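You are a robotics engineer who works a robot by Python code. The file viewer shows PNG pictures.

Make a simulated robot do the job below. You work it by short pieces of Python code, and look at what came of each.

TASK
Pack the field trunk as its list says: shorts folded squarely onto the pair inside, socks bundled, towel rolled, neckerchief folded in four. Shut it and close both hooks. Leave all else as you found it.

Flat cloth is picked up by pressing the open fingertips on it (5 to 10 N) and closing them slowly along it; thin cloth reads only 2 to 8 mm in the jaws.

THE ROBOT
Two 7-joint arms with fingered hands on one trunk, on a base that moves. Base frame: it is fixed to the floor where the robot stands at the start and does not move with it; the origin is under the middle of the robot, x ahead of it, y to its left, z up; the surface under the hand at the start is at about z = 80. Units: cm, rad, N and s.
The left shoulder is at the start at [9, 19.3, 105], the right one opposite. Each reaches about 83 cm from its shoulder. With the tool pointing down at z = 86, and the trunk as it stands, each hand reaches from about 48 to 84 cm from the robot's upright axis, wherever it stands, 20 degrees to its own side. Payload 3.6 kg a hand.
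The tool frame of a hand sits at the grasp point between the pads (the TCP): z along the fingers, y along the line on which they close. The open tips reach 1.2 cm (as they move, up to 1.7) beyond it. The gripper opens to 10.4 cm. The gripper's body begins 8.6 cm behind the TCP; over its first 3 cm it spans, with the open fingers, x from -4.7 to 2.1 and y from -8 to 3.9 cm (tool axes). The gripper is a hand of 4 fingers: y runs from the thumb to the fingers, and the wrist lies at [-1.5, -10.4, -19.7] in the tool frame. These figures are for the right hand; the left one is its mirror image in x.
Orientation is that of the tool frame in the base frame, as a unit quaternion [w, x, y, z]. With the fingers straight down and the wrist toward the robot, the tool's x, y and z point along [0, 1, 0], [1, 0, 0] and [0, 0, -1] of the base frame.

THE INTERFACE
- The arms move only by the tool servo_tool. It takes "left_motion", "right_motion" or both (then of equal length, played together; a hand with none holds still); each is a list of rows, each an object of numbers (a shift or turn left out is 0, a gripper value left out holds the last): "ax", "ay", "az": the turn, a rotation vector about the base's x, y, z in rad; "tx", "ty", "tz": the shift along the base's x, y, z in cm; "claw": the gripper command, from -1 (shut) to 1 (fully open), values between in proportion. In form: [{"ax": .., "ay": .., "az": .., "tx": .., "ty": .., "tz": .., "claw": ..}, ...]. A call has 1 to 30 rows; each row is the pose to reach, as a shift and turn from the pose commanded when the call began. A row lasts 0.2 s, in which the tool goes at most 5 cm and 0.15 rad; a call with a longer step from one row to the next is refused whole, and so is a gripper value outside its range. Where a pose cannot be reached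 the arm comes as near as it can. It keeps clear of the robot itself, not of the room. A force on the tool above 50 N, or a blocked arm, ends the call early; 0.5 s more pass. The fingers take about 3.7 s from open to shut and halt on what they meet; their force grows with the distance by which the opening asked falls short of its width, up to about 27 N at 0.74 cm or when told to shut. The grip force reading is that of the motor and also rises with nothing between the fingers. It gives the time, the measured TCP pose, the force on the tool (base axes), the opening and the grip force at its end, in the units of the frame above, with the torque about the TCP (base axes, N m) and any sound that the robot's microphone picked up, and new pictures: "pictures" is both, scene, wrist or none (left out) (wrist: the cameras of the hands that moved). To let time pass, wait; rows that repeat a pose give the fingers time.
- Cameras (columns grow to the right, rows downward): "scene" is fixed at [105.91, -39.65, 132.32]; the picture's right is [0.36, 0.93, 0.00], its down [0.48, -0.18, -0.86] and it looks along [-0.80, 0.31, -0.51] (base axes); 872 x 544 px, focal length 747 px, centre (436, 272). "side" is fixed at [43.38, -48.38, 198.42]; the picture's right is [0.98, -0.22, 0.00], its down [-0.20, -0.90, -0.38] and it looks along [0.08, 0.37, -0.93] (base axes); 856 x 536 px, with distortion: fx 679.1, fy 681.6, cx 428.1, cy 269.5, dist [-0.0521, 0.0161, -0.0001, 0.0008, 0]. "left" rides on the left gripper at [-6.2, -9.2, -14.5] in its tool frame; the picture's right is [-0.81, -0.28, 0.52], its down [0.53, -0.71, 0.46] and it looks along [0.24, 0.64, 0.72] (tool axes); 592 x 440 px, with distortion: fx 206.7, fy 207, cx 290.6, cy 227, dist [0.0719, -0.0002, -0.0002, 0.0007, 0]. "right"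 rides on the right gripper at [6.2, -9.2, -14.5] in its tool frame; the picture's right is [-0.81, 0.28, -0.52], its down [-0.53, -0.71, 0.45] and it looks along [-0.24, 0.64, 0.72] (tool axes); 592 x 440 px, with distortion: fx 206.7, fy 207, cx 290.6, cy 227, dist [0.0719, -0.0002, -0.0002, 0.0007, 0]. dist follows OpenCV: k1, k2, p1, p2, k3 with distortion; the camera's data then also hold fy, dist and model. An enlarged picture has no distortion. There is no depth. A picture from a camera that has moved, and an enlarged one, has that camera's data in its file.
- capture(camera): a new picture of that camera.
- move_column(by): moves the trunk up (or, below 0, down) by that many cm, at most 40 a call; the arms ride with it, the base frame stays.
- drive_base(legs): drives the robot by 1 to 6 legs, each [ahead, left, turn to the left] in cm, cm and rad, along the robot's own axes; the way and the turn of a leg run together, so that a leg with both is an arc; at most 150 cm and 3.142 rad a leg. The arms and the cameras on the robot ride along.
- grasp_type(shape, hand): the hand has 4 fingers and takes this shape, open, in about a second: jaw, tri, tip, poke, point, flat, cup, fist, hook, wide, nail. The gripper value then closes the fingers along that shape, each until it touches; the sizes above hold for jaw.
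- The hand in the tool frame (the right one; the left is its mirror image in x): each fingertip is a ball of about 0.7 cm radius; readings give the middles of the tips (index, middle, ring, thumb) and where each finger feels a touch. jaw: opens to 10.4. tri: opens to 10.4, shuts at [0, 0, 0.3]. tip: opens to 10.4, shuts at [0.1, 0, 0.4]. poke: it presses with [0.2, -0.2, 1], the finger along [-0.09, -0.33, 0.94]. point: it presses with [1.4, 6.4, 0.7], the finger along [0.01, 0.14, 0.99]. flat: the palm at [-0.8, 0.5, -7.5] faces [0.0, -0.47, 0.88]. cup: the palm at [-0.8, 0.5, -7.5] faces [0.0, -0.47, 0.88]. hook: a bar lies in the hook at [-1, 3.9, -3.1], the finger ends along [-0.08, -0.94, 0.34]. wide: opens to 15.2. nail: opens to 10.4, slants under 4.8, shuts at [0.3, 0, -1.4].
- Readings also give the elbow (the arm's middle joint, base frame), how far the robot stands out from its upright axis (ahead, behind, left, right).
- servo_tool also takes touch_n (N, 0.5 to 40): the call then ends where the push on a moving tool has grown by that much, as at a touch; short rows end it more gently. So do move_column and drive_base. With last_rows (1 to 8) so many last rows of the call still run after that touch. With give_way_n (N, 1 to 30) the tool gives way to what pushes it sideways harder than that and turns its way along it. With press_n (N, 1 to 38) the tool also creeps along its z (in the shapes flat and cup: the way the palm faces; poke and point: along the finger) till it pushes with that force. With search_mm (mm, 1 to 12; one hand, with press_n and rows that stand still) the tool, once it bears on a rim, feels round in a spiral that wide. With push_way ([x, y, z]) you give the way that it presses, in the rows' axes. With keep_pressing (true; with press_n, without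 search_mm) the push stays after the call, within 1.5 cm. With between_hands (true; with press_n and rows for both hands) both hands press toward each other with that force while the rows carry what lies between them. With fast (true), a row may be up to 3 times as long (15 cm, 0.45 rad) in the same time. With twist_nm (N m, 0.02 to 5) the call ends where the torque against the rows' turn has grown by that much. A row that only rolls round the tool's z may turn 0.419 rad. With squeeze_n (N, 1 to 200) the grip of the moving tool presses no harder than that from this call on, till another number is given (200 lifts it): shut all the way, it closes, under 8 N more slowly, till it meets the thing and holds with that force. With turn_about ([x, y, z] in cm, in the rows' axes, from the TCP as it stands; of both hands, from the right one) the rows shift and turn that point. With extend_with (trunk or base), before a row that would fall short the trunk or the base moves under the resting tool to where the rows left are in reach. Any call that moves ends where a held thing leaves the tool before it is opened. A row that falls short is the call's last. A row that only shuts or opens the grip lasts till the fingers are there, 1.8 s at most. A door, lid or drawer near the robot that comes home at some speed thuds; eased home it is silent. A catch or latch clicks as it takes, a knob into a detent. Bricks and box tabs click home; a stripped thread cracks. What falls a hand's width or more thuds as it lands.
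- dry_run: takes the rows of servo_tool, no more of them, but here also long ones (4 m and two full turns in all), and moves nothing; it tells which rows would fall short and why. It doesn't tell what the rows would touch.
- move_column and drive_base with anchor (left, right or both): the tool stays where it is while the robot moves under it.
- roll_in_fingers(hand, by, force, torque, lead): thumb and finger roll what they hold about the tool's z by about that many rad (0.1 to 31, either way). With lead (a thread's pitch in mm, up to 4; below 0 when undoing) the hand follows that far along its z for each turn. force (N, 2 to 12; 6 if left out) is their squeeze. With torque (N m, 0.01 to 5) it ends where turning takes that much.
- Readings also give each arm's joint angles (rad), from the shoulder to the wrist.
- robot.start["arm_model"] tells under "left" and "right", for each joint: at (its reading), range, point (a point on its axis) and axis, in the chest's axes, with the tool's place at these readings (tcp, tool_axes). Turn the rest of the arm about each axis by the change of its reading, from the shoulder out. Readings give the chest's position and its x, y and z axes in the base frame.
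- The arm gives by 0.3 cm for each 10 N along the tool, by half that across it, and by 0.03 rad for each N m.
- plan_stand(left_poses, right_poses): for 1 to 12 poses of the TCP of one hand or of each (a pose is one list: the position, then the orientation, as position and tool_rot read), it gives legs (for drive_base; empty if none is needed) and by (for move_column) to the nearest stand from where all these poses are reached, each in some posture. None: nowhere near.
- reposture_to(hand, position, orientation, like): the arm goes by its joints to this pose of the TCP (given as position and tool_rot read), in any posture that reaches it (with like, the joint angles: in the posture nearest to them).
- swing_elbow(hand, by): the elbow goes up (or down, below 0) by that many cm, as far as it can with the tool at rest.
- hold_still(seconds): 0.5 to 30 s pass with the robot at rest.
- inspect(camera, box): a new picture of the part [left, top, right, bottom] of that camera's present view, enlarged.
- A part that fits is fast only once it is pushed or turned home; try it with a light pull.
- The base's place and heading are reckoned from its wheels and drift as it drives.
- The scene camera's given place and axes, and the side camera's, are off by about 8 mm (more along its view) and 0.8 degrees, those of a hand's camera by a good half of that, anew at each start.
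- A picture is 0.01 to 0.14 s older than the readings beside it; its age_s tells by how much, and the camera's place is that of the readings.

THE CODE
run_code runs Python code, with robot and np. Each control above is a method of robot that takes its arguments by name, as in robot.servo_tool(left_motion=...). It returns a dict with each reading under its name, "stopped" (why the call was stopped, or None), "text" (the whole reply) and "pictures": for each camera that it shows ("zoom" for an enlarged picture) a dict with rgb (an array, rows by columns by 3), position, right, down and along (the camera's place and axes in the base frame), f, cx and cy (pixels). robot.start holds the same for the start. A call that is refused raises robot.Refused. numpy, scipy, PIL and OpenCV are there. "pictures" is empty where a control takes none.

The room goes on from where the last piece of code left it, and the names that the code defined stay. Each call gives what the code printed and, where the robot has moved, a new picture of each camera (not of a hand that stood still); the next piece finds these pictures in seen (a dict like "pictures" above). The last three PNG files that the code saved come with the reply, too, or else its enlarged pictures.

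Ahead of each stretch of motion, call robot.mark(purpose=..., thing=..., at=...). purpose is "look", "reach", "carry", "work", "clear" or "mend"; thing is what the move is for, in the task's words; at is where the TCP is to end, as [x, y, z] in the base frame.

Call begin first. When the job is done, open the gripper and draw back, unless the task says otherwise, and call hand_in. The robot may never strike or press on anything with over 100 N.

Request:
begin()

```text
The code runs in /workdir/runs/start0.
time_s: 0.0
left_position: [53.73, 6.33, 100.26]
left_tool_rot: [0.0, 0.707, 0.707, 0.0]
left_wrist_force: [0.0, 0.0, 0.0]
left_torque: [0.0, 0.0, 0.0]
left_gripper_width: 10.37
left_finger_force: 0.0
left_shape: jaw
left_fingertips: [[-0.63, 5.78, 0.3], [1.05, 5.93, 0.47], [2.85, 5.96, -0.02], [0.02, -5.9, 0.24]]
left_joint angles: [2.046, 0.44, -0.883, 1.927, 0.951, -2.011, 1.093]
left_elbow: [38.2, 30.5, 102.7]
right_position: [42.74, -39.4, 100.03]
right_tool_rot: [-0.001, 0.708, 0.707, -0.001]
right_wrist_force: [0.0, 0.0, 0.0]
right_torque: [0.0, 0.0, 0.0]
right_gripper_width: 10.37
right_finger_force: 0.1
right_shape: jaw
right_fingertips: [[0.62, 5.83, 0.35], [-1.14, 5.88, 0.45], [-2.85, 5.92, 0.01], [0.02, -5.94, 0.25]]
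right_joint angles: [1.108, 2.142, -0.347, 2.096, 1.897, -0.883, 0.349]
right_elbow: [3.9, -46.1, 120.4]
trunk travel left (down, up): [-27.8, 25.8]
robot x, y, heading: [0.19, -0.16, -0.0]
stands out: [61.0, 29.0, 38.0, 53.0]
chest position: [7.41, 0.0, 106.16]
chest axes: [[0.8159, 0.0, -0.5782], [0.0, 1.0, 0.0], [0.5782, 0.0, 0.8159]]
at 0 s; pictures: scene, right, left, side
```

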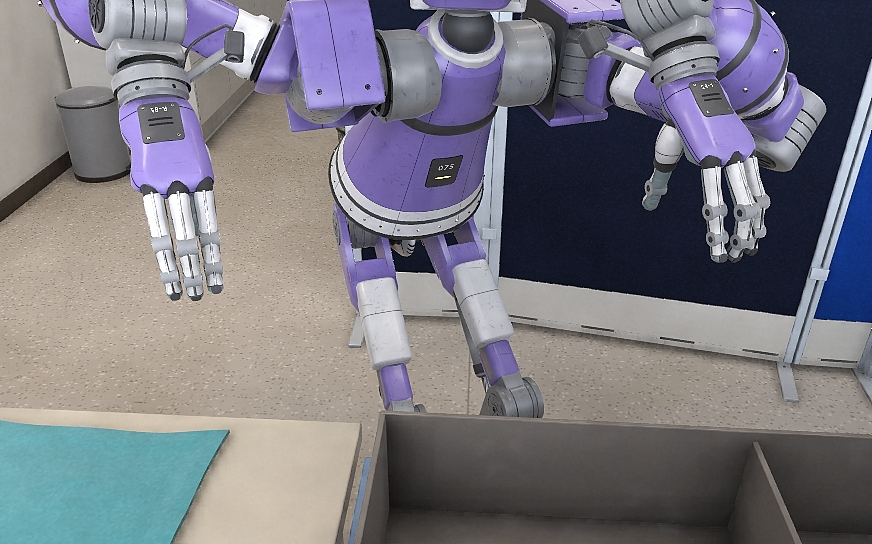

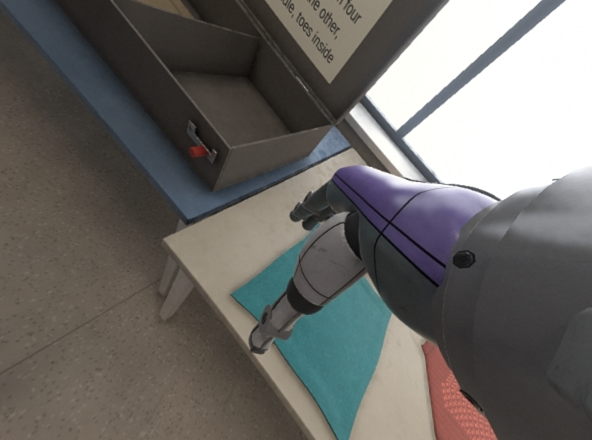

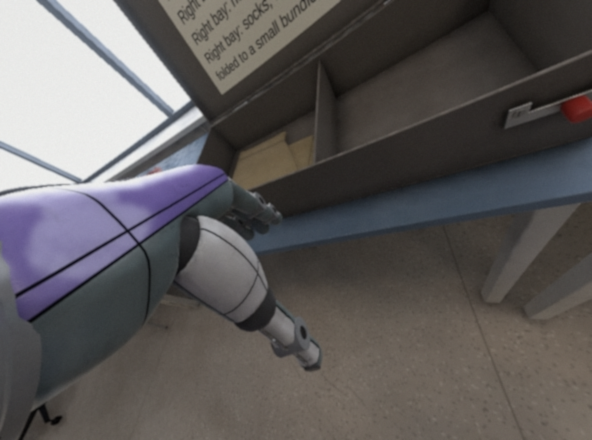

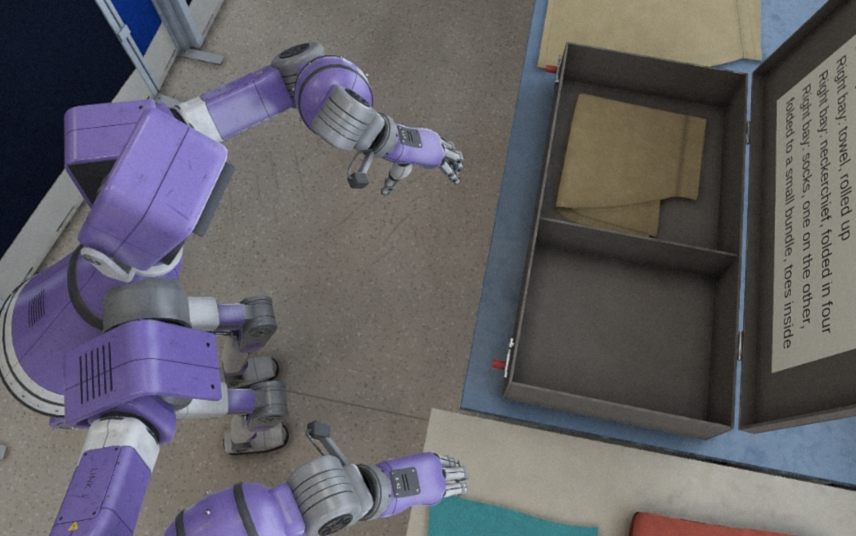

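```python
import numpy as np, cv2, json
from PIL import Image
print(robot.start.keys())
for k,v in robot.start.items():
    if k not in ('pictures',): print(k, v)
for c,p in robot.start['pictures'].items():
    print(c,{k:(v if k!='rgb' else v.shape) for k,v in p.items()})
r=robot.inspect(camera='side',box=[730,0,856,400])
im=r['pictures']['zoom']['rgb']
Image.fromarray(np.rot90(im,1)).save('list.png')
print(im.shape)
```

```text
dict_keys(['stopped', 'text', 'time_s', 'left_position', 'left_tool_rot', 'left_wrist_force', 'left_torque', 'left_gripper_width', 'left_finger_force', 'left_shape', 'left_fingertips', 'left_joint angles', 'left_elbow', 'right_position', 'right_tool_rot', 'right_wrist_force', 'right_torque', 'right_gripper_width', 'right_finger_force', 'right_shape', 'right_fingertips', 'right_joint angles', 'right_elbow', 'trunk travel left (down, up)', 'robot x, y, heading', 'stands out', 'chest position', 'chest axes', 'pictures', 'arm_model'])
stopped None
text time_s: 0.0
left_position: [53.73, 6.33, 100.26]
left_tool_rot: [0.0, 0.707, 0.707, 0.0]
left_wrist_force: [0.0, 0.0, 0.0]
left_torque: [0.0, 0.0, 0.0]
left_gripper_width: 10.37
left_finger_force: 0.0
left_shape: jaw
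left_fingertips: [[-0.63, 5.78, 0.3], [1.05, 5.93, 0.47], [2.85, 5.96, -0.02], [0.02, -5.9, 0.24]]
left_joint angles: [2.046, 0.44, -0.883, 1.927, 0.951, -2.011, 1.093]
left_elbow: [38.2, 30.5, 102.7]
right_position: [42.74, -39.4, 100.03]
right_tool_rot: [-0.001, 0.708, 0.707, -0.001]
right_wrist_force: [0.0, 0.0, 0.0]
right_torque: [0.0, 0.0, 0.0]
right_gripper_width: 10.37
right_finger_force: 0.1
right_shape: jaw
right_fingertips: [[0.62, 5.83, 0.35], [-1.14, 5.88, 0.45], [-2.85, 5.92, 0.01], [0.02, -5.94, 0.25]]
right_joint angles: [1.108, 2.142, -0.347, 2.096, 1.897, -0.883, 0.349]
right_elbow: [3.9, -46.1, 120.4]
trunk travel left (down, up): [-27.8, 25.8]
robot x, y, heading: [0.19, -0.16, -0.0]
stands out: [61.0, 29.0, 38.0, 53.0]
chest position: [7.41, 0.0, 106.16]
chest axes: [[0.8159, 0.0, -0.5782], [0.0, 1.0, 0.0], [0.5782, 0.0, 0.8159]]
time_s 0.0
left_position [53.73, 6.33, 100.26]
left_tool_rot [0.0, 0.707, 0.707, 0.0]
left_wrist_force [0.0, 0.0, 0.0]
left_torque [0.0, 0.0, 0.0]
left_gripper_width 10.37
left_finger_force 0.0
left_shape jaw
left_fingertips [[-0.63, 5.78, 0.3], [1.05, 5.93, 0.47], [2.85, 5.96, -0.02], [0.02, -5.9, 0.24]]
left_joint angles [2.046, 0.44, -0.883, 1.927, 0.951, -2.011, 1.093]
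left_elbow [38.2, 30.5, 102.7]
right_position [42.74, -39.4, 100.03]
right_tool_rot [-0.001, 0.708, 0.707, -0.001]
right_wrist_force [0.0, 0.0, 0.0]
right_torque [0.0, 0.0, 0.0]
right_gripper_width 10.37
right_finger_force 0.1
right_shape jaw
right_fingertips [[0.62, 5.83, 0.35], [-1.14, 5.88, 0.45], [-2.85, 5.92, 0.01], [0.02, -5.94, 0.25]]
right_joint angles [1.108, 2.142, -0.347, 2.096, 1.897, -0.883, 0.349]
right_elbow [3.9, -46.1, 120.4]
trunk travel left (down, up) [-27.8, 25.8]
robot x, y, heading [0.19, -0.16, -0.0]
stands out [61.0, 29.0, 38.0, 53.0]
chest position [7.41, 0.0, 106.16]
chest axes [[0.8159, 0.0, -0.5782], [0.0, 1.0, 0.0], [0.5782, 0.0, 0.8159]]
arm_model {'left': {'at': [2.0457, 0.43965, -0.88226, 1.92667, 0.95051, -2.0101, 1.09188], 'range': [[-1.15192, 2.96706], [-0.40143, 2.56563], [-2.56563, 2.56563], [0.03491, 2.51327], [-2.86234, 2.86234], [-2.00713, 2.00713], [-3.00197, 3.00197]], 'point': [[2.0, 12.46, 0.0], [2.0, 19.26, 0.0], [9.53, 23.24, 3.87], [27.11, 30.5, 15.0], [26.74, 23.55, 21.71], [21.29, 7.82, 32.01], [26.53, 7.82, 30.35]], 'axis': [[0.0, -1.0, 0.0], [-0.4573, 0.0, 0.8893], [-0.8047, -0.4257, -0.4138], [0.5937, -0.575, -0.563], [0.2787, 0.8033, -0.5264], [-0.2693, -0.4607, -0.8457], [-0.9529, -0.0001, 0.3034]], 'slides': [False, False, False, False, False, False, False], 'tcp': [41.21, 6.32, 21.96], 'tool_axes': [[0.0, 1.0, 0.0001], [0.8158, 0.0, 0.5784], [0.5784, 0.0001, -0.8158]]}, 'right': {'at': [1.10776, 2.14117, -0.34715, 2.09579, 1.89805, -0.88349, 0.34889], 'range': [[-1.15192, 2.96706], [-0.40143, 2.56563], [-2.56563, 2.56563], [0.03491, 2.51327], [-2.86234, 2.86234], [-2.00713, 2.00713], [-3.00197, 3.00197]], 'point': [[2.0, -12.46, 0.0], [2.0, -19.26, 0.0], [-2.52, -27.14, 2.26], [-11.1, -46.06, 9.6], [-3.71, -46.03,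 15.83], [12.49, -40.88, 25.55], [17.73, -40.88, 23.86]], 'axis': [[0.0, -1.0, 0.0], [-0.4466, 0.0, -0.8947], [-0.4832, -0.8417, 0.2412], [-0.5562, 0.5078, 0.6579], [0.8273, 0.2629, 0.4965], [0.1038, -0.9401, 0.3248], [0.9516, -0.0011, -0.3073]], 'slides': [False, False, False, False, False, False, False], 'tcp': [32.38, -39.4, 15.42], 'tool_axes': [[0.0014, 1.0, 0.0005], [0.8181, -0.0014, 0.5751], [0.5751, -0.0003, -0.8181]]}}
scene {'position': array([105.91, -39.65, 132.32]), 'right': array([0.3594, 0.9332, 0.    ]), 'down': array([ 0.4775, -0.1839, -0.8592]), 'along': array([-0.8018,  0.3087, -0.5117]), 'f': 747.3, 'cx': 436.0, 'cy': 272.0, 'age_s': 0.073, 'rgb': (544, 872, 3)}
right {'position': array([ 33.67, -33.08, 114.59]), 'right': array([ 0.2758, -0.8099,  0.5177]), 'down': array([-0.7155, -0.5326, -0.452 ]), 'along': array([ 0.6419, -0.2458, -0.7263]), 'f': 206.7, 'cx': 290.6, 'cy': 227.0, 'fy': 207.0, 'dist': array([ 0.0719, -0.0002, -0.0002,  0.0007,  0.    ]), 'model': 'radial', 'age_s': 0.03, 'rgb': (440, 592, 3)}
left {'position': array([4.4640e+01, 1.1000e-01, 1.1473e+02]), 'right': array([-0.2745, -0.811 , -0.5165]), 'down': array([-0.713 ,  0.5322, -0.4567]), 'along': array([ 0.6452,  0.2429, -0.7243]), 'f': 206.7, 'cx': 290.6, 'cy': 227.0, 'fy': 207.0, 'dist': array([ 0.0719, -0.0002, -0.0002,  0.0007,  0.    ]), 'model': 'radial', 'age_s': 0.045, 'rgb': (440, 592, 3)}
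side {'position': array([ 43.38, -48.38, 198.42]), 'right': array([ 0.9758, -0.2188,  0.    ]), 'down': array([-0.2025, -0.9029, -0.3791]), 'along': array([ 0.0829,  0.3699, -0.9254]), 'f': 679.1, 'cx': 428.1, 'cy': 269.5, 'fy': 681.6, 'dist': array([-0.0521,  0.0161, -0.0001,  0.0008,  0.    ]), 'model': 'radial', 'age_s': 0.073, 'rgb': (536, 856, 3)}
(537, 856, 3)
at 0 s; pictures: list.png
```

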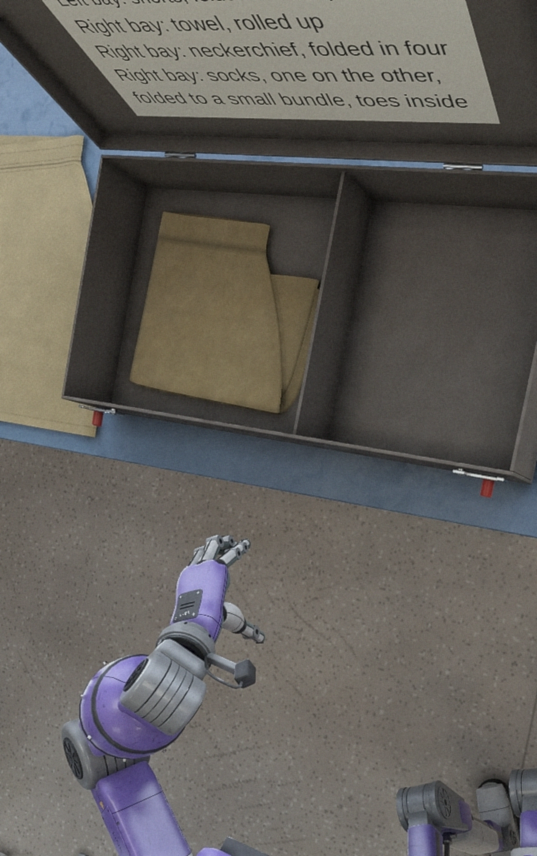

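```python
def save(name, im): Image.fromarray(im).save(name)
r=robot.inspect(camera='left',box=[130,0,430,200]); save('a.png',r['pictures']['zoom']['rgb'])
r=robot.inspect(camera='right',box=[150,0,450,220]); save('b.png',r['pictures']['zoom']['rgb'])
r=robot.inspect(camera='right',box=[200,200,520,440]); save('c.png',r['pictures']['zoom']['rgb'])
print({k:v for k,v in r['pictures']['zoom'].items() if k!='rgb'})
```

```text
{'position': array([ 33.67, -33.08, 114.59]), 'right': array([ 0.2758, -0.8099,  0.5177]), 'down': array([-0.7155, -0.5326, -0.452 ]), 'along': array([ 0.6419, -0.2458, -0.7263]), 'f': 405.3, 'cx': 175.1, 'cy': 53.7, 'age_s': 0.03}
at 0 s; pictures: a.png, b.png, c.png
```

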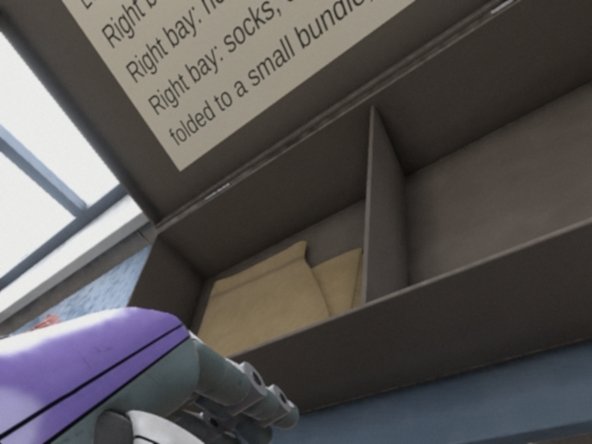

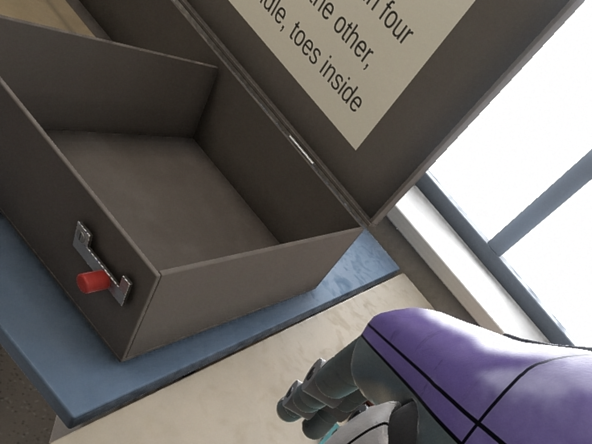

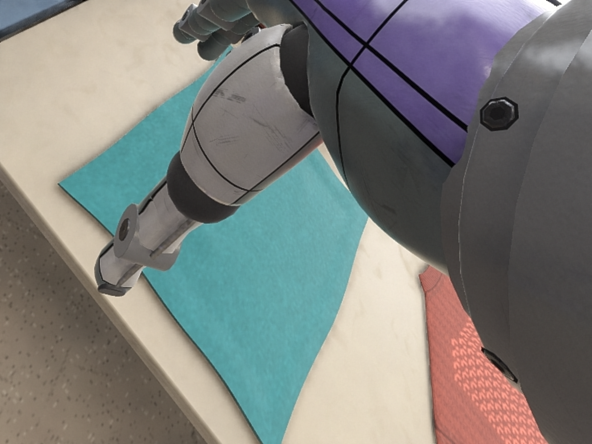

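```python
from scipy.spatial.transform import Rotation as Rot
def camK(p):
    return np.array([[p['f'],0,p['cx']],[0,p.get('fy',p['f']),p['cy']],[0,0,1.]])
def camR(p): return np.array([p['right'],p['down'],p['along']],float)
def ray(p,uv):
    d=np.array(p['dist'],float) if 'dist' in p and p['dist'] is not None else np.zeros(5)
    n=cv2.undistortPointsIter(np.array([[uv]],float),camK(p),d,None,None,(3,100,1e-9))[0,0]
    v=camR(p).T@np.array([n[0],n[1],1.]); return np.array(p['position'],float), v/np.linalg.norm(v)
def onz(p,uv,z):
    o,v=ray(p,uv); return o+v*(z-o[2])/v[2]
def onplane(p,uv,p0,n):
    o,v=ray(p,uv); n=np.array(n,float); return o+v*((np.array(p0)-o)@n)/(v@n)
def proj(p,X):
    X=np.atleast_2d(np.array(X,float)); d=np.array(p['dist'],float) if 'dist' in p and p['dist'] is not None else np.zeros(5)
    Xc=(X-np.array(p['position']))@camR(p).T
    uv,_=cv2.projectPoints(Xc.reshape(-1,1,3),np.zeros(3),np.zeros(3),camK(p),d); return uv.reshape(-1,2)
def tri(obs):
    A=np.zeros((3,3));b=np.zeros(3);rs=[]
    for p,uv in obs:
        o,v=ray(p,uv);M=np.eye(3)-np.outer(v,v);A+=M;b+=M@o;rs.append((o,v))
    X=np.linalg.solve(A,b)
    return X,[round(float(np.linalg.norm(np.cross(X-o,v))),2) for o,v in rs]
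def ortho(p,z,x0,x1,y0,y1,s=10,grid=5):
    # top view: up = +x, left = +y
    xs=np.arange(x1,x0,-1/s); ys=np.arange(y1,y0,-1/s)
    XX,YY=np.meshgrid(xs,ys,indexing='ij')
    P=np.stack([XX.ravel(),YY.ravel(),np.full(XX.size,z)],1)
    Xc=(P-np.array(p['position']))@camR(p).T
    zc=np.maximum(Xc[:,2],1e-3); xn=Xc[:,0]/zc; yn=Xc[:,1]/zc
    d=np.array(p['dist'],float) if 'dist' in p and p['dist'] is not None else np.zeros(5)
    r2=xn*xn+yn*yn; k=1+d[0]*r2+d[1]*r2*r2+d[4]*r2**3
    xd=xn*k+2*d[2]*xn*yn+d[3]*(r2+2*xn*xn); yd=yn*k+d[2]*(r2+2*yn*yn)+2*d[3]*xn*yn
    u=(p['f']*xd+p['cx']); v=(p.get('fy',p['f'])*yd+p['cy'])
    bad=(Xc[:,2]<0.1)|(r2>9); u[bad]=-10; v[bad]=-10
    im=cv2.remap(p['rgb'],u.reshape(XX.shape).astype(np.float32),v.reshape(XX.shape).astype(np.float32),cv2.INTER_CUBIC)
    im=np.ascontiguousarray(im)
    if grid:
        ov=im.copy()
        for x in np.arange(np.ceil(x0/grid)*grid,x1,grid):
            r=int(round((x1-x)*s)); cv2.line(ov,(0,r),(im.shape[1],r),(255,255,255),1)
        for y in np.arange(np.ceil(y0/grid)*grid,y1,grid):
            c=int(round((y1-y)*s)); cv2.line(ov,(c,0),(c,im.shape[0]),(255,255,255),1)
        im=cv2.addWeighted(ov,0.3,im,0.7,0)
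        for x in np.arange(np.ceil(x0/grid)*grid,x1,grid):
            r=int(round((x1-x)*s)); cv2.putText(im,'%g'%x,(2,r-2),0,0.4,(255,255,0),1)
        for y in np.arange(np.ceil(y0/grid)*grid,y1,grid):
            c=int(round((y1-y)*s)); cv2.putText(im,'%g'%y,(c+2,12),0,0.4,(0,255,255),1)
    return im
def up(p,box,s=4):
    l,t,r,b=box; im=cv2.resize(p['rgb'][t:b,l:r],None,fx=s,fy=s,interpolation=cv2.INTER_CUBIC)
    return im
S0=robot.start['pictures']
np.set_printoptions(precision=2,suppress=True,linewidth=160)
print('trunk front-right top',tri([(S0['side'],(507,380)),(S0['scene'],(383,411)),(S0['right'],(230,148))]))
print('beige table corner',tri([(S0['side'],(431,409)),(S0['scene'],(361,423)),(S0['right'],(163,239))]))
print('teal corner',tri([(S0['side'],(430,499)),(S0['scene'],(230,430)),(S0['right'],(231,294))]))
print('blue corner',tri([(S0['side'],(461,406)),(S0['right'],(186,220))]))
print('trunk back-right top',tri([(S0['side'],(733,430)),(S0['right'],(333,123))]))
print('trunk front-right bottom',tri([(S0['side'],(503,396)),(S0['right'],(213,191))]))
print('divider front top',tri([(S0['side'],(541,218)),(S0['scene'],(755,443)),(S0['left'],(315,163))]))
print('divider back top',tri([(S0['side'],(738,255)),(S0['left'],(321,60)),(S0['right'],(260,38))]))
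save('a.png',ortho(S0['side'],80,30,130,-70,70,s=7,grid=10))
save('b.png',ortho(S0['right'],80,30,130,-120,20,s=7,grid=10))
save('c.png',ortho(S0['scene'],80,30,130,-120,20,s=7,grid=10))
```

```text
trunk front-right top (array([ 61.02, -26.94,  91.44]), [0.09, 0.06, 0.08])
beige table corner (array([ 48.49, -26.12,  79.05]), [0.5, 0.3, 0.29])
teal corner (array([ 45.21, -39.79,  79.48]), [1.42, 1.11, 0.32])
blue corner (array([ 54.26, -26.5 ,  76.78]), [0.25, 0.25])
trunk back-right top (array([ 93.79, -42.02,  91.56]), [0.56, 0.56])
trunk front-right bottom (array([ 61.75, -26.96,  78.94]), [0.09, 0.09])
divider front top (array([74.56, -0.57, 91.26]), [0.2, 0.4, 0.25])
divider back top (array([105.9 , -14.38,  90.94]), [0.4, 0.51, 0.82])
at 0 s; pictures: a.png, b.png, c.png
```

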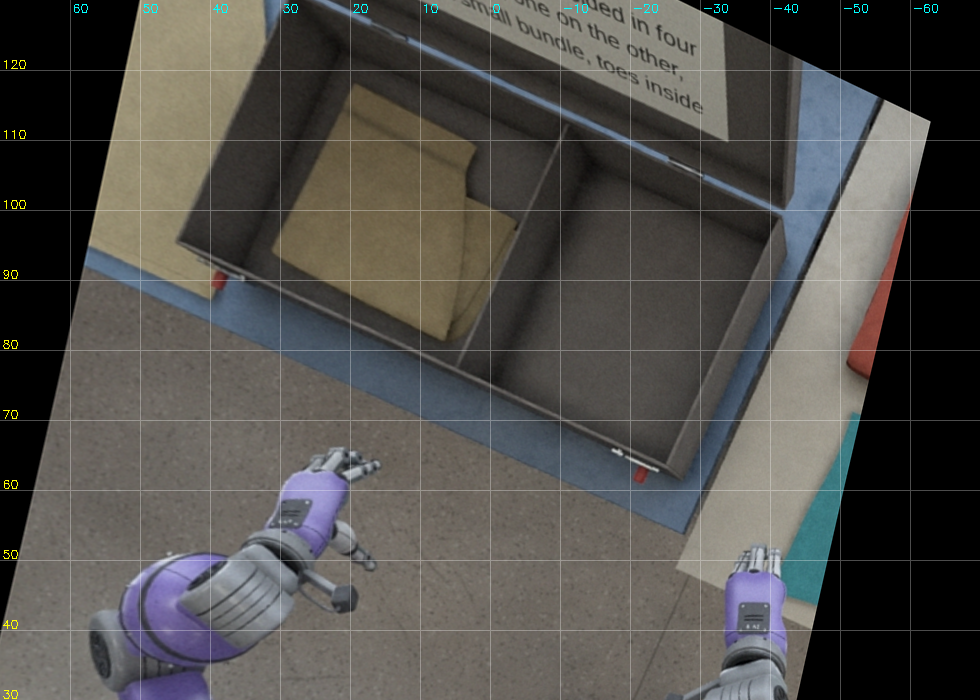

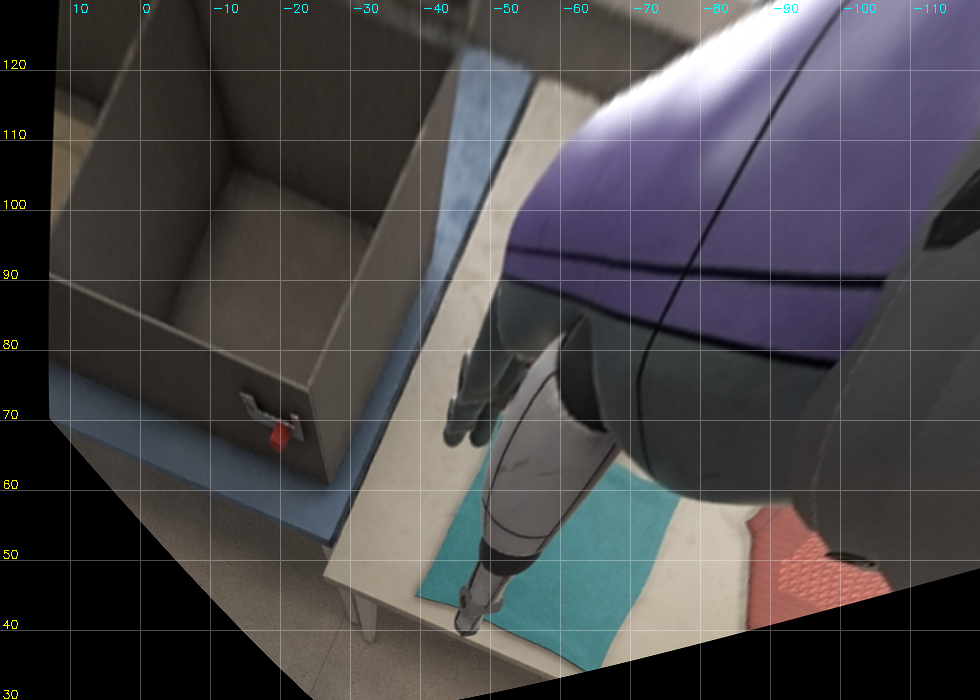

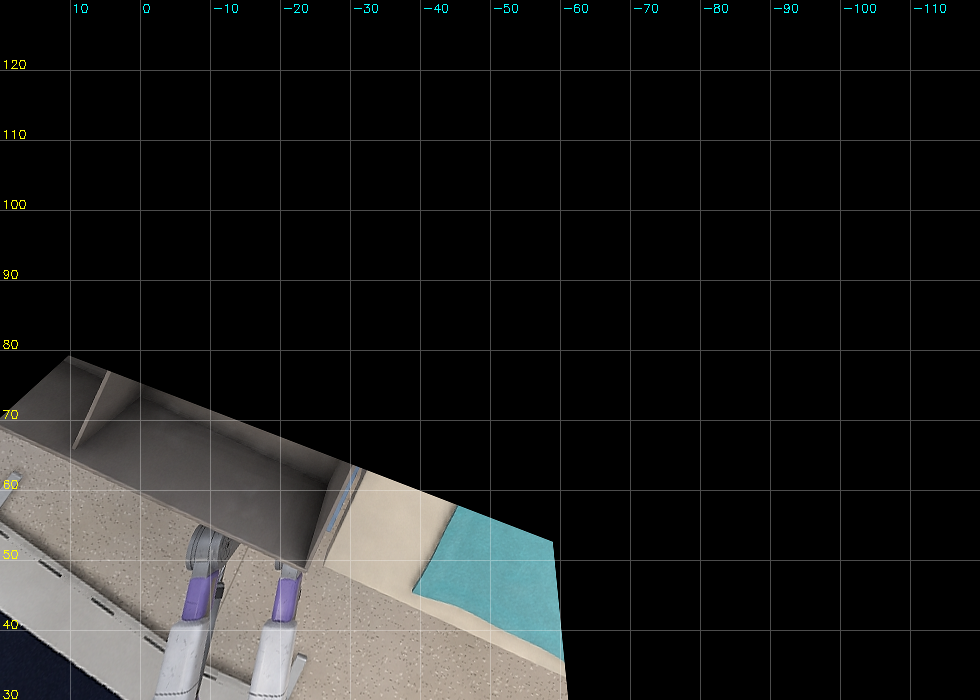

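```python
Z={}
def zoom(cam,box,name=None):
    p=robot.inspect(camera=cam,box=list(map(int,box)))['pictures']['zoom']
    if name: save(name,p['rgb'])
    return p
Z['s1']=zoom('side',[480,0,856,270],'a.png')
Z['s2']=zoom('side',[420,220,856,536],'b.png')
Z['r1']=zoom('right',[170,105,250,175],'c.png')
```

```text
at 0 s; pictures: a.png, b.png, c.png
```

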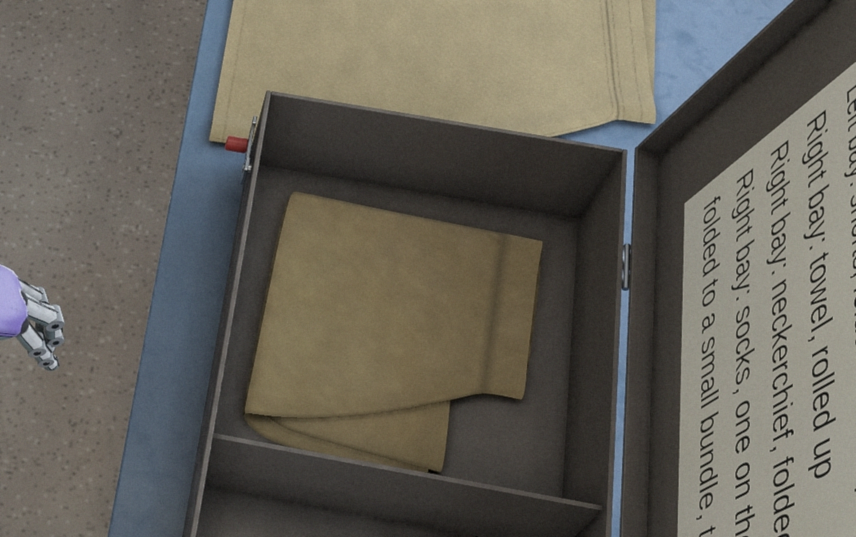

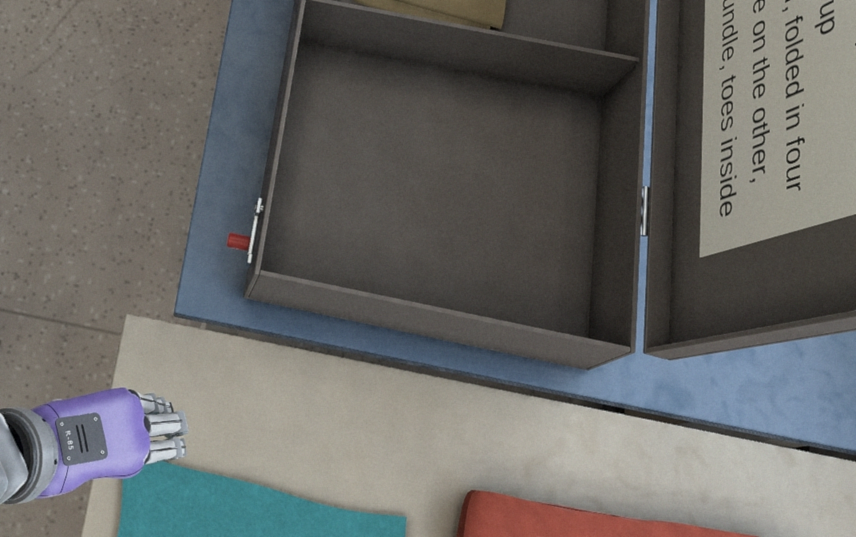

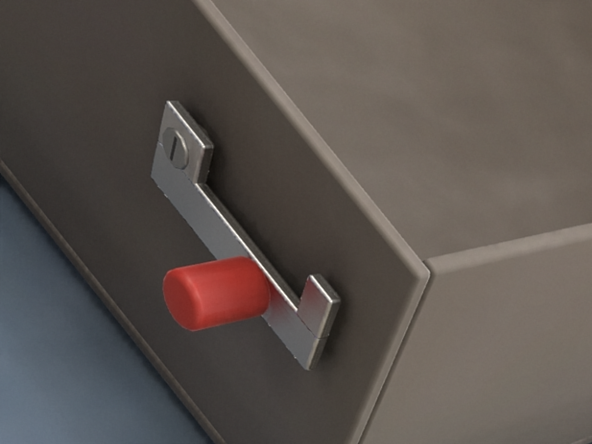

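```python
for zt in (91.4,):
    FL=onz(Z['s1'],(267,92),zt); BL=onz(Z['s1'],(627,150),zt); FR=onz(Z['s2'],(258,273),zt); BR=onz(Z['s2'],(634,350),zt)
    DF=onz(Z['s1'],(214,436),zt)
    print(FL,BL,FR,BR,DF)
    for a,b in ((FR,FL),(BR,BL),(FR,BR),(FL,BL)):
        d=b-a; print(np.linalg.norm(d), np.degrees(np.arctan2(d[1],d[0])))
for z in (78,79,80):
    a=onz(Z['s2'],(174,315),z); b=onz(Z['s1'],(208,0),z); d=b-a; print(z,a,b,np.degrees(np.arctan2(d[1],d[0])))
    print(' shorts corners',onz(Z['s1'],(209,139),z),onz(Z['s1'],(656,123),z))
    print(' inner',[onz(Z['s1'],uv,z+2) for uv in ((291,192),(543,241),(524,399),(245,412),(450,402),(443,471))])
```

```text
[90.44 35.76 91.4 ] [123.18  21.03  91.4 ] [ 61.54 -27.6   91.4 ] [ 93.83 -42.28  91.4 ] [74.32 -0.45 91.4 ]
69.64503212861409 65.48022348607053
69.78634778105857 65.12558823393849
35.47328227689902 -24.447410127579264
35.9056729888104 -24.224911735196205
78 [ 53.92 -27.4   78.  ] [93.55 60.85 78.  ] 65.81799910594988
 shorts corners [88.04 41.39 78.  ] [137.84  32.5   78.  ]
 inner [array([93.99, 31.16, 80.  ]), array([118.26,  19.25,  80.  ]), array([109.33,   1.81,  80.  ]), array([81.41,  6.56, 80.  ]), array([101.92,   3.12,  80.  ]), array([98.59, -4.  , 80.  ])]
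79 [ 53.83 -27.58  79.  ] [93.13 59.94 79.  ] 65.81799910594988
 shorts corners [87.67 40.65 79.  ] [137.06  31.83  79.  ]
 inner [array([93.56, 30.49, 81.  ]), array([117.63,  18.68,  81.  ]), array([108.77,   1.39,  81.  ]), array([81.09,  6.1 , 81.  ]), array([101.43,   2.69,  81.  ]), array([98.12, -4.37, 81.  ])]
80 [ 53.74 -27.75  80.  ] [92.71 59.04 80.  ] 65.81799910594988
 shorts corners [87.3 39.9 80. ] [136.27  31.16  80.  ]
 inner [array([93.14, 29.82, 82.  ]), array([117.  ,  18.11,  82.  ]), array([108.22,   0.96,  82.  ]), array([80.77,  5.63, 82.  ]), array([100.93,   2.25,  82.  ]), array([97.66, -4.75, 82.  ])]
at 0 s; pictures: none, as the robot has not moved
```

```python
TH=np.radians(-24.4)
RT=Rot.from_euler('z',TH).as_matrix()   # T -> base
def B(v): return RT@np.array(v,float)
def T(v): return RT.T@np.array(v,float)
def camT(p):
    q=dict(p)
    for k in ('position','right','down','along'): q[k]=T(p[k])
    return q
save('a.png',ortho(camT(S0['side']),0,-80,120,-60,200,s=3.5,grid=20))
save('b.png',ortho(camT(S0['scene']),0,-160,80,-120,200,s=3,grid=20))
save('c.png',ortho(camT(S0['left']),0,-80,120,-60,200,s=3.5,grid=20))
for uv in ((790,398),(355,345),(865,385)): print(T(onz(S0['scene'],uv,0)))
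for uv in ((220,60),(170,45),(150,110)): print(T(onz(S0['side'],uv,0)))
print('knee',T(tri([(S0['side'],(277,320)),(S0['scene'],(520,405))])[0]), tri([(S0['side'],(277,320)),(S0['scene'],(520,405))]))
```

```text
[-48.23  93.87   0.  ]
[-65.22 -26.88   0.  ]
[-55.02 116.43   0.  ]
[-48.35 118.6    0.  ]
[-69.02 121.6    0.  ]
[-65.83  92.84   0.  ]
knee [14.71 15.49 47.63] (array([19.79,  8.03, 47.63]), [0.77, 0.77])
at 0 s; pictures: a.png, b.png, c.png
```

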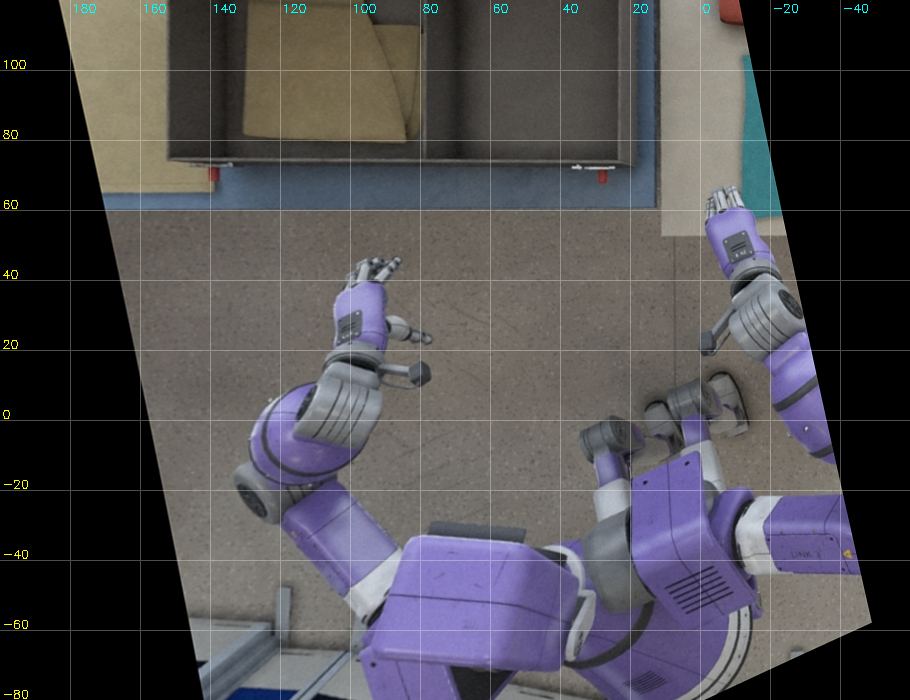

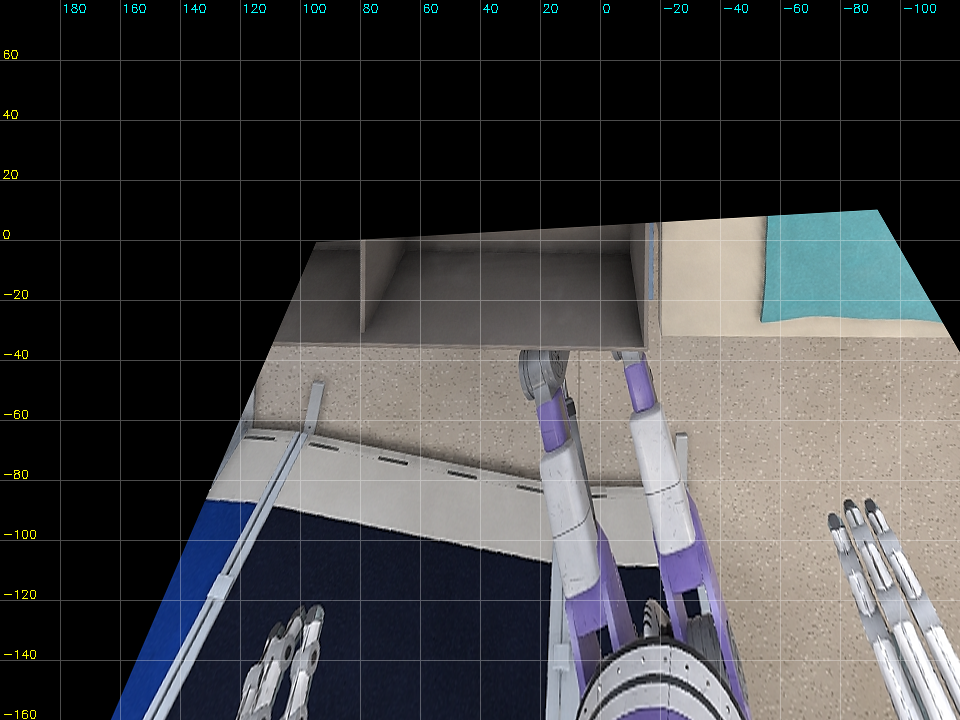

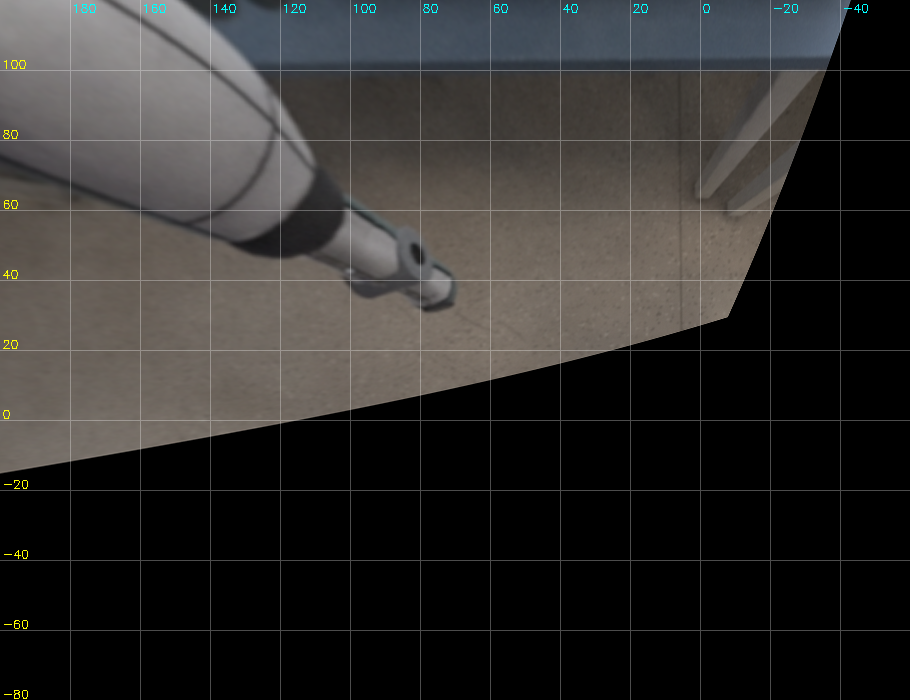

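```python
from scipy.optimize import least_squares
AM=robot.start['arm_model']
LAST={'r':robot.start}
def q2R(q): return Rot.from_quat([q[1],q[2],q[3],q[0]]).as_matrix()
def R2q(R):
    q=Rot.from_matrix(R).as_quat(); return [float(q[3]),float(q[0]),float(q[1]),float(q[2])]
def rod(a,t):
    K=np.array([[0,-a[2],a[1]],[a[2],0,-a[0]],[-a[1],a[0],0]]); return np.eye(3)+np.sin(t)*K+(1-np.cos(t))*K@K
MOD={h:dict(at=np.array(AM[h]['at']),rng=np.array(AM[h]['range']),pt=np.array(AM[h]['point']),ax=np.array([np.array(a)/np.linalg.norm(a) for a in AM[h]['axis']]),tcp=np.array(AM[h]['tcp']),R=np.array(AM[h]['tool_axes']).T) for h in ('left','right')}
def fk(h,q,full=False):
    m=MOD[h]; R=np.eye(3); t=np.zeros(3); pts=[];axs=[]
    for i in range(7):
        pts.append(R@m['pt'][i]+t); axs.append(R@m['ax'][i])
        Ri=rod(m['ax'][i],q[i]-m['at'][i]); ti=m['pt'][i]-Ri@m['pt'][i]
        t=R@ti+t; R=R@Ri
    if full: return R@m['tcp']+t, R@m['R'], np.array(pts), np.array(axs)
    return R@m['tcp']+t, R@m['R']
def ik(h,p,R,q0,iters=80,margin=0.05):
    m=MOD[h]; q=np.array(q0,float); lo=m['rng'][:,0]+margin; hi=m['rng'][:,1]-margin; q=np.clip(q,lo,hi)
    for it in range(iters):
        pp,RR,pts,axs=fk(h,q,True)
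        e=np.r_[p-pp,30*Rot.from_matrix(R@RR.T).as_rotvec()]
        if np.linalg.norm(e)<0.05: break
        J=np.vstack([np.cross(axs,pp-pts).T,30*axs.T])
        free=np.ones(7,bool)
        for _ in range(3):
            Jf=J*free; dq=Jf.T@np.linalg.solve(Jf@Jf.T+4*np.eye(6),e)
            bl=((q<=lo+1e-6)&(dq<0))|((q>=hi-1e-6)&(dq>0))
            if not (bl&free).any(): break
            free&=~bl
        n=np.abs(dq).max(); dq*=min(1,0.3/max(n,1e-9)); q=np.clip(q+dq,lo,hi)
    return q,np.linalg.norm(e)
r=robot.start
Cp=np.array(r['chest position']);CR=np.array(r['chest axes']).T
for h in ('left','right'):
    p,R=fk(h,r[h+'_joint angles']); print(Cp+CR@p, r[h+'_position'])
RD=np.array([[0,1,0],[1,0,0],[0,0,-1.]]).T
def Rz(d): return Rot.from_euler('z',d,degrees=True).as_matrix()
def Ry(d): return Rot.from_euler('y',d,degrees=True).as_matrix()
def Rx(d): return Rot.from_euler('x',d,degrees=True).as_matrix()
rng=np.random.default_rng(0)
def reach(h,p,R,Cp,CR,seeds):
    for s in seeds:
        q,e=ik(h,CR.T@(np.array(p)-Cp),CR.T@R,s,iters=40)
        if e<0.3: return q
    return None
seeds=[r['right_joint angles'],[1.5,1.2,-0.5,1.8,1.3,-1.3,0.5],[2.046,0.44,-0.883,1.927,0.951,-2.011,1.093]]
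for yaw in (0,45,90):
    print('right hand yaw',yaw,' cols y=30..-60')
    for x in range(85,20,-5):
        print(x,''.join('#' if reach('right',[x,y,80.5],Rz(yaw)@RD,Cp,CR,seeds) is not None else '.' for y in range(30,-61,-5)))
```

```text
[ 53.71   6.34 100.23] [53.73, 6.33, 100.26]
[ 42.75 -39.42 100.05] [42.74, -39.4, 100.03]
right hand yaw 0  cols y=30..-60
85 ...................
80 ...................
75 .....##########....
70 ....#############..
65 ...###############.
60 ..#################
55 ..#################
50 ..#################
45 ..#################
40 ..#####......######
35 ..####........#####
30 ...###.........####
25 ....#..........####
right hand yaw 45  cols y=30..-60
85 ...................
80 ...................
75 .......####........
70 ...###########.....
65 ..##############...
60 .################..
55 .#################.
50 ###################
45 ###################
40 ########.##########
35 ######......#######
30 .####........######
25 .###.........######
right hand yaw 90  cols y=30..-60
85 ...................
80 ...................
75 ...................
70 ...................
65 ....########.......
60 ..############.....
55 .###############...
50 #################..
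45 ##################.
40 ##################.
35 ###################
30 ######....#########
25 #####.......#######
at 0 s; pictures: none, as the robot has not moved
```

```python
import time
from scipy.spatial.transform import Slerp
CMD={}
def upd(r):
    if 'left_position' in r: LAST['r']=r
    return r
def pose(h):
    r=LAST['r']; return T(r[h+'_position']), RT.T@q2R(r[h+'_tool_rot'])
def brief(r=None):
    r=r or LAST['r']
    if r.get('stopped'): print('STOPPED:',r['stopped'])
    for h in ('left','right'):
        p=T(r[h+'_position']);R=RT.T@q2R(r[h+'_tool_rot'])
        print(h[0].upper(),'T',p,'y',R[:,1],'z',R[:,2],'F',T(r[h+'_wrist_force']),'w',r[h+'_gripper_width'],'ff',r[h+'_finger_force'],'q',np.array(r[h+'_joint angles']))
    x,y,a=r['robot x, y, heading']; print('t',r['time_s'],'base T',T([x,y,0])[:2],'hd',round(np.degrees(a-TH),1),'chest',T(r['chest position']),'bow',round(np.degrees(np.arccos(r['chest axes'][2][2])),1),'col',r['trunk travel left (down, up)'])
    known=('time_s','left_','right_','trunk travel','robot x','stands out','chest')
    for l in r['text'].split('\n'):
        if not l.startswith(known) or 'touch' in l: print('   >',l)
def rows_from(h,path,start=None):
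    p0,R0=start if start is not None else pose(h)
    out=[]
    for p,R,c in path:
        d=B(np.array(p)-p0); rv=B(Rot.from_matrix(R@R0.T).as_rotvec())
        row=dict(tx=float(d[0]),ty=float(d[1]),tz=float(d[2]),ax=float(rv[0]),ay=float(rv[1]),az=float(rv[2]))
        if c is not None: row['claw']=float(np.clip(c,-1,1))
        out.append(row)
    return out
def smooth_pts(P,rad=4.0):
    # polyline with rounded corners -> dense points and waypoint parameter
    P=[np.array(p,float) for p in P]; out=[P[0]]; us=[0.]
    for i in range(1,len(P)):
        a,b=P[i-1],P[i]; L=np.linalg.norm(b-a)
        if i<len(P)-1 and rad>0:
            c=P[i+1]; L2=np.linalg.norm(c-b); r=min(rad,L*0.45,L2*0.45)
            if r>1e-3:
                s=b-(b-a)/L*r; e=b+(c-b)/L2*r; u0=i-r/L; u1=i+r/L2
                st=out[-1];ust=us[-1]
                for t in np.linspace(0,1,21)[1:]: out.append(st+(s-st)*t); us.append(ust+(u0-ust)*t)
                for t in np.linspace(0,1,11)[1:]: out.append((1-t)**2*s+2*t*(1-t)*b+t*t*e); us.append(u0+(u1-u0)*t)
                continue
        st=out[-1];ust=us[-1]
        for t in np.linspace(0,1,21)[1:]: out.append(st+(b-st)*t); us.append(ust+(i-ust)*t)
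    return np.array(out),np.array(us)
def plan(ways,v=4.0,w=0.12,rad=4.0,n=None,starts=None,ease=True):
    # ways: {hand:[(p,R or None,claw or None),...]} with equal counts; returns {hand:path}
    D={}
    for h,wp in ways.items():
        p0,R0=starts[h] if starts and h in starts else pose(h)
        P=[p0];Rs=[R0];Cs=[None]
        for x in wp:
            x=tuple(x)+(None,)*(3-len(x))
            P.append(np.array(x[0],float) if x[0] is not None else P[-1]); Rs.append(x[1] if x[1] is not None else Rs[-1]); Cs.append(x[2])
        pts,us=smooth_pts(P,rad); D[h]=(pts,us,Slerp(np.arange(len(Rs)),Rot.from_matrix(np.array(Rs))),Cs)
    K=len(next(iter(ways.values()))); U=np.linspace(0,K,60*K+1); cost=np.zeros(len(U)-1)+1e-6
    PP={}
    for h,(pts,us,sl,Cs) in D.items():
        pp=np.stack([np.interp(U,us,pts[:,k]) for k in range(3)],1); PP[h]=pp
        rr=sl(U); da=(rr[1:]*rr[:-1].inv()).magnitude()
        cost=np.maximum(cost,np.maximum(np.linalg.norm(np.diff(pp,axis=0),axis=1)/v,da/w))
    S=np.r_[0,np.cumsum(cost)]; tot=S[-1]
    N=n or max(1,int(np.ceil(tot))+(2 if ease and tot>2.5 else 0))
    wts=np.ones(N)
    if ease and N>=5: wts[0]=0.4;wts[1]=0.8;wts[-2]=0.7;wts[-1]=0.3
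    ss=np.cumsum(wts)/wts.sum()*tot; uu=np.clip(np.interp(ss,S,U),0,K); uu[-1]=K
    out={}
    for h,(pts,us,sl,Cs) in D.items():
        out[h]=[(np.array([np.interp(u,U,PP[h][:,k]) for k in range(3)]),sl([u]).as_matrix()[0],Cs[min(K,max(1,int(np.ceil(u-1e-9))))]) for u in uu]
    return out
def run(paths,dry=False,show=True,starts=None,**kw):
    N=len(next(iter(paths.values())))
    if dry:
        r=robot.dry_run(**{h+'_motion':rows_from(h,(p if N<=30 else [p[int(round(i))] for i in np.linspace(0,N-1,30)])) for h,p in paths.items()}); print('dry:',r['text']); return r
    k=int(np.ceil(N/30)); idx=np.array_split(np.arange(N),k)
    for j,ii in enumerate(idx):
        st={h:(starts[h] if (starts and h in starts and j==0) else (None if j==0 else paths[h][ii[0]-1][:2])) for h in paths}
        r=upd(robot.servo_tool(**{h+'_motion':rows_from(h,[p[i] for i in ii],st[h]) for h,p in paths.items()},**kw))
        if r['stopped']: break
    if show: brief(r)
    return r
def go(left=None,right=None,v=4.0,w=0.12,rad=4.0,n=None,dry=False,ease=True,**kw):
    ways={h:x for h,x in (('left',left),('right',right)) if x is not None}
    return run(plan(ways,v,w,rad,n,ease=ease),dry=dry,**kw)
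def mark(purpose,thing,at): robot.mark(purpose=purpose,thing=thing,at=[round(float(x),1) for x in B(at)])
def cap(c): return camT(robot.capture(camera=c)['pictures'][c])
def zoomT(c,box,name=None): return camT(zoom(c,box,name))
def claw(wd): return wd/10.4*2-1
# virtual hand camera
HC={}
for h in ('left','right'):
    p,R=pose(h); c=camT(S0[h]); HC[h]=dict(position=R.T@(c['position']-p),right=R.T@c['right'],down=R.T@c['down'],along=R.T@c['along'])
def vcam(h,p,R):
    c=dict(S0[h]); c['position']=np.array(p)+R@HC[h]['position']
    for k in ('right','down','along'): c[k]=R@HC[h][k]
    return c
LIST=[[106,10,97],[106,60,97],[115,10,123],[115,60,123]]
for h,pb in (('left',[50,20,112]),('right',[50,-20,112])):
    print(h,T(pb),proj(vcam(h,T(pb),RT.T@RD),LIST).round(0).tolist())
go(left=[(T([50,20,112]),None)],right=[(T([50,-20,112]),None)],dry=True)
```

```text
left [ 37.27  38.87 112.  ] [[477.0, -42.0], [278.0, 94.0], [509.0, -411.0], [224.0, -28.0]]
right [ 53.8    2.44 112.  ] [[349.0, 169.0], [248.0, 42.0], [446.0, 85.0], [315.0, -85.0]]
dry: every row is in reach
left fingertips at the last pose, as now bent (base frame): [[55.8, 19.4, 111.7], [55.9, 21.1, 111.6], [56.0, 22.8, 112.0], [44.1, 20.0, 111.8]]
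right fingertips at the last pose, as now bent (base frame): [[55.8, -19.4, 111.7], [55.9, -21.1, 111.6], [55.9, -22.8, 112.0], [44.1, -20.0, 111.8]]
at 0 s; pictures: scene, side
```

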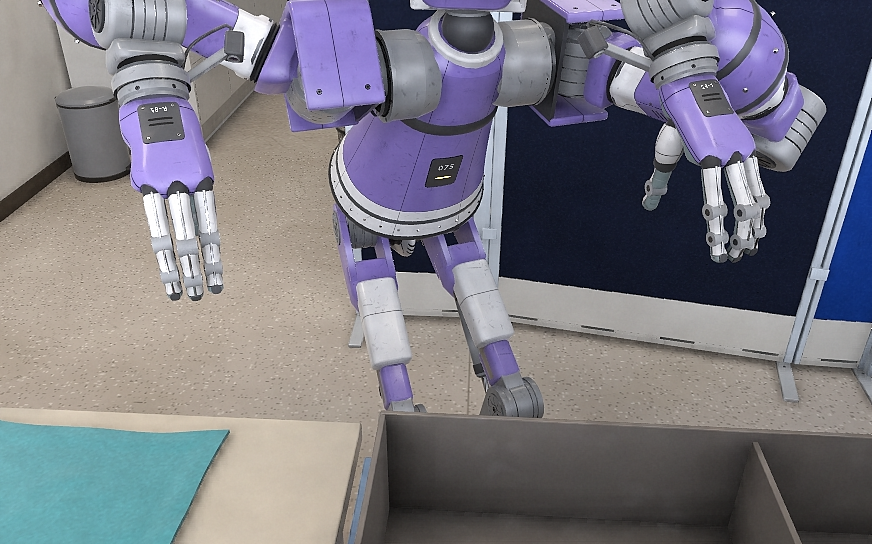

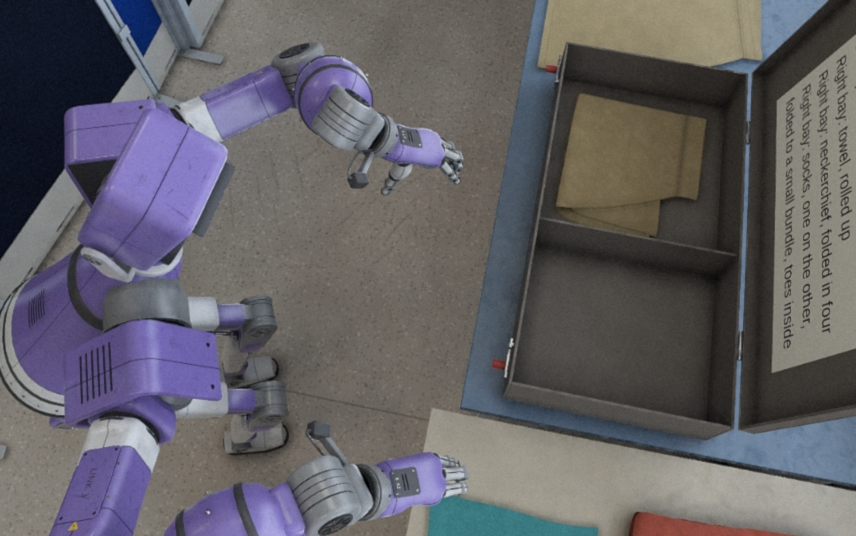

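```python
for P in ([72,84,112],[72,84,106],[60,60,112]):
    print(P,proj(vcam('right',P,RD),LIST).round(0).tolist())
SH=[[63,73,79],[63,135,79],[112,85,79],[112,125,79]]
for z in (100,106,112):
  for h,P in (('right',[72,84,z]),('left',[72,124,z])):
    print(h,P,proj(vcam(h,P,RD),SH).round(0).tolist())
```

```text
[72, 84, 112] [[488.0, 309.0], [368.0, 223.0], [619.0, 258.0], [478.0, 129.0]]
[72, 84, 106] [[515.0, 306.0], [388.0, 211.0], [673.0, 248.0], [524.0, 98.0]]
[60, 60, 112] [[428.0, 239.0], [308.0, 146.0], [530.0, 172.0], [393.0, 27.0]]
right [72, 84, 100] [[259.0, 410.0], [-1182.0, 15.0], [289.0, 170.0], [141.0, 57.0]]
left [72, 124, 100] [[1778.0, 17.0], [322.0, 411.0], [431.0, 65.0], [287.0, 174.0]]
right [72, 84, 106] [[243.0, 404.0], [-720.0, 137.0], [278.0, 183.0], [142.0, 84.0]]
left [72, 124, 106] [[1311.0, 139.0], [338.0, 405.0], [431.0, 90.0], [297.0, 187.0]]
right [72, 84, 112] [[231.0, 399.0], [-490.0, 196.0], [270.0, 194.0], [142.0, 106.0]]
left [72, 124, 112] [[1078.0, 198.0], [350.0, 400.0], [431.0, 112.0], [306.0, 198.0]]
at 0 s; pictures: none, as the robot has not moved
```

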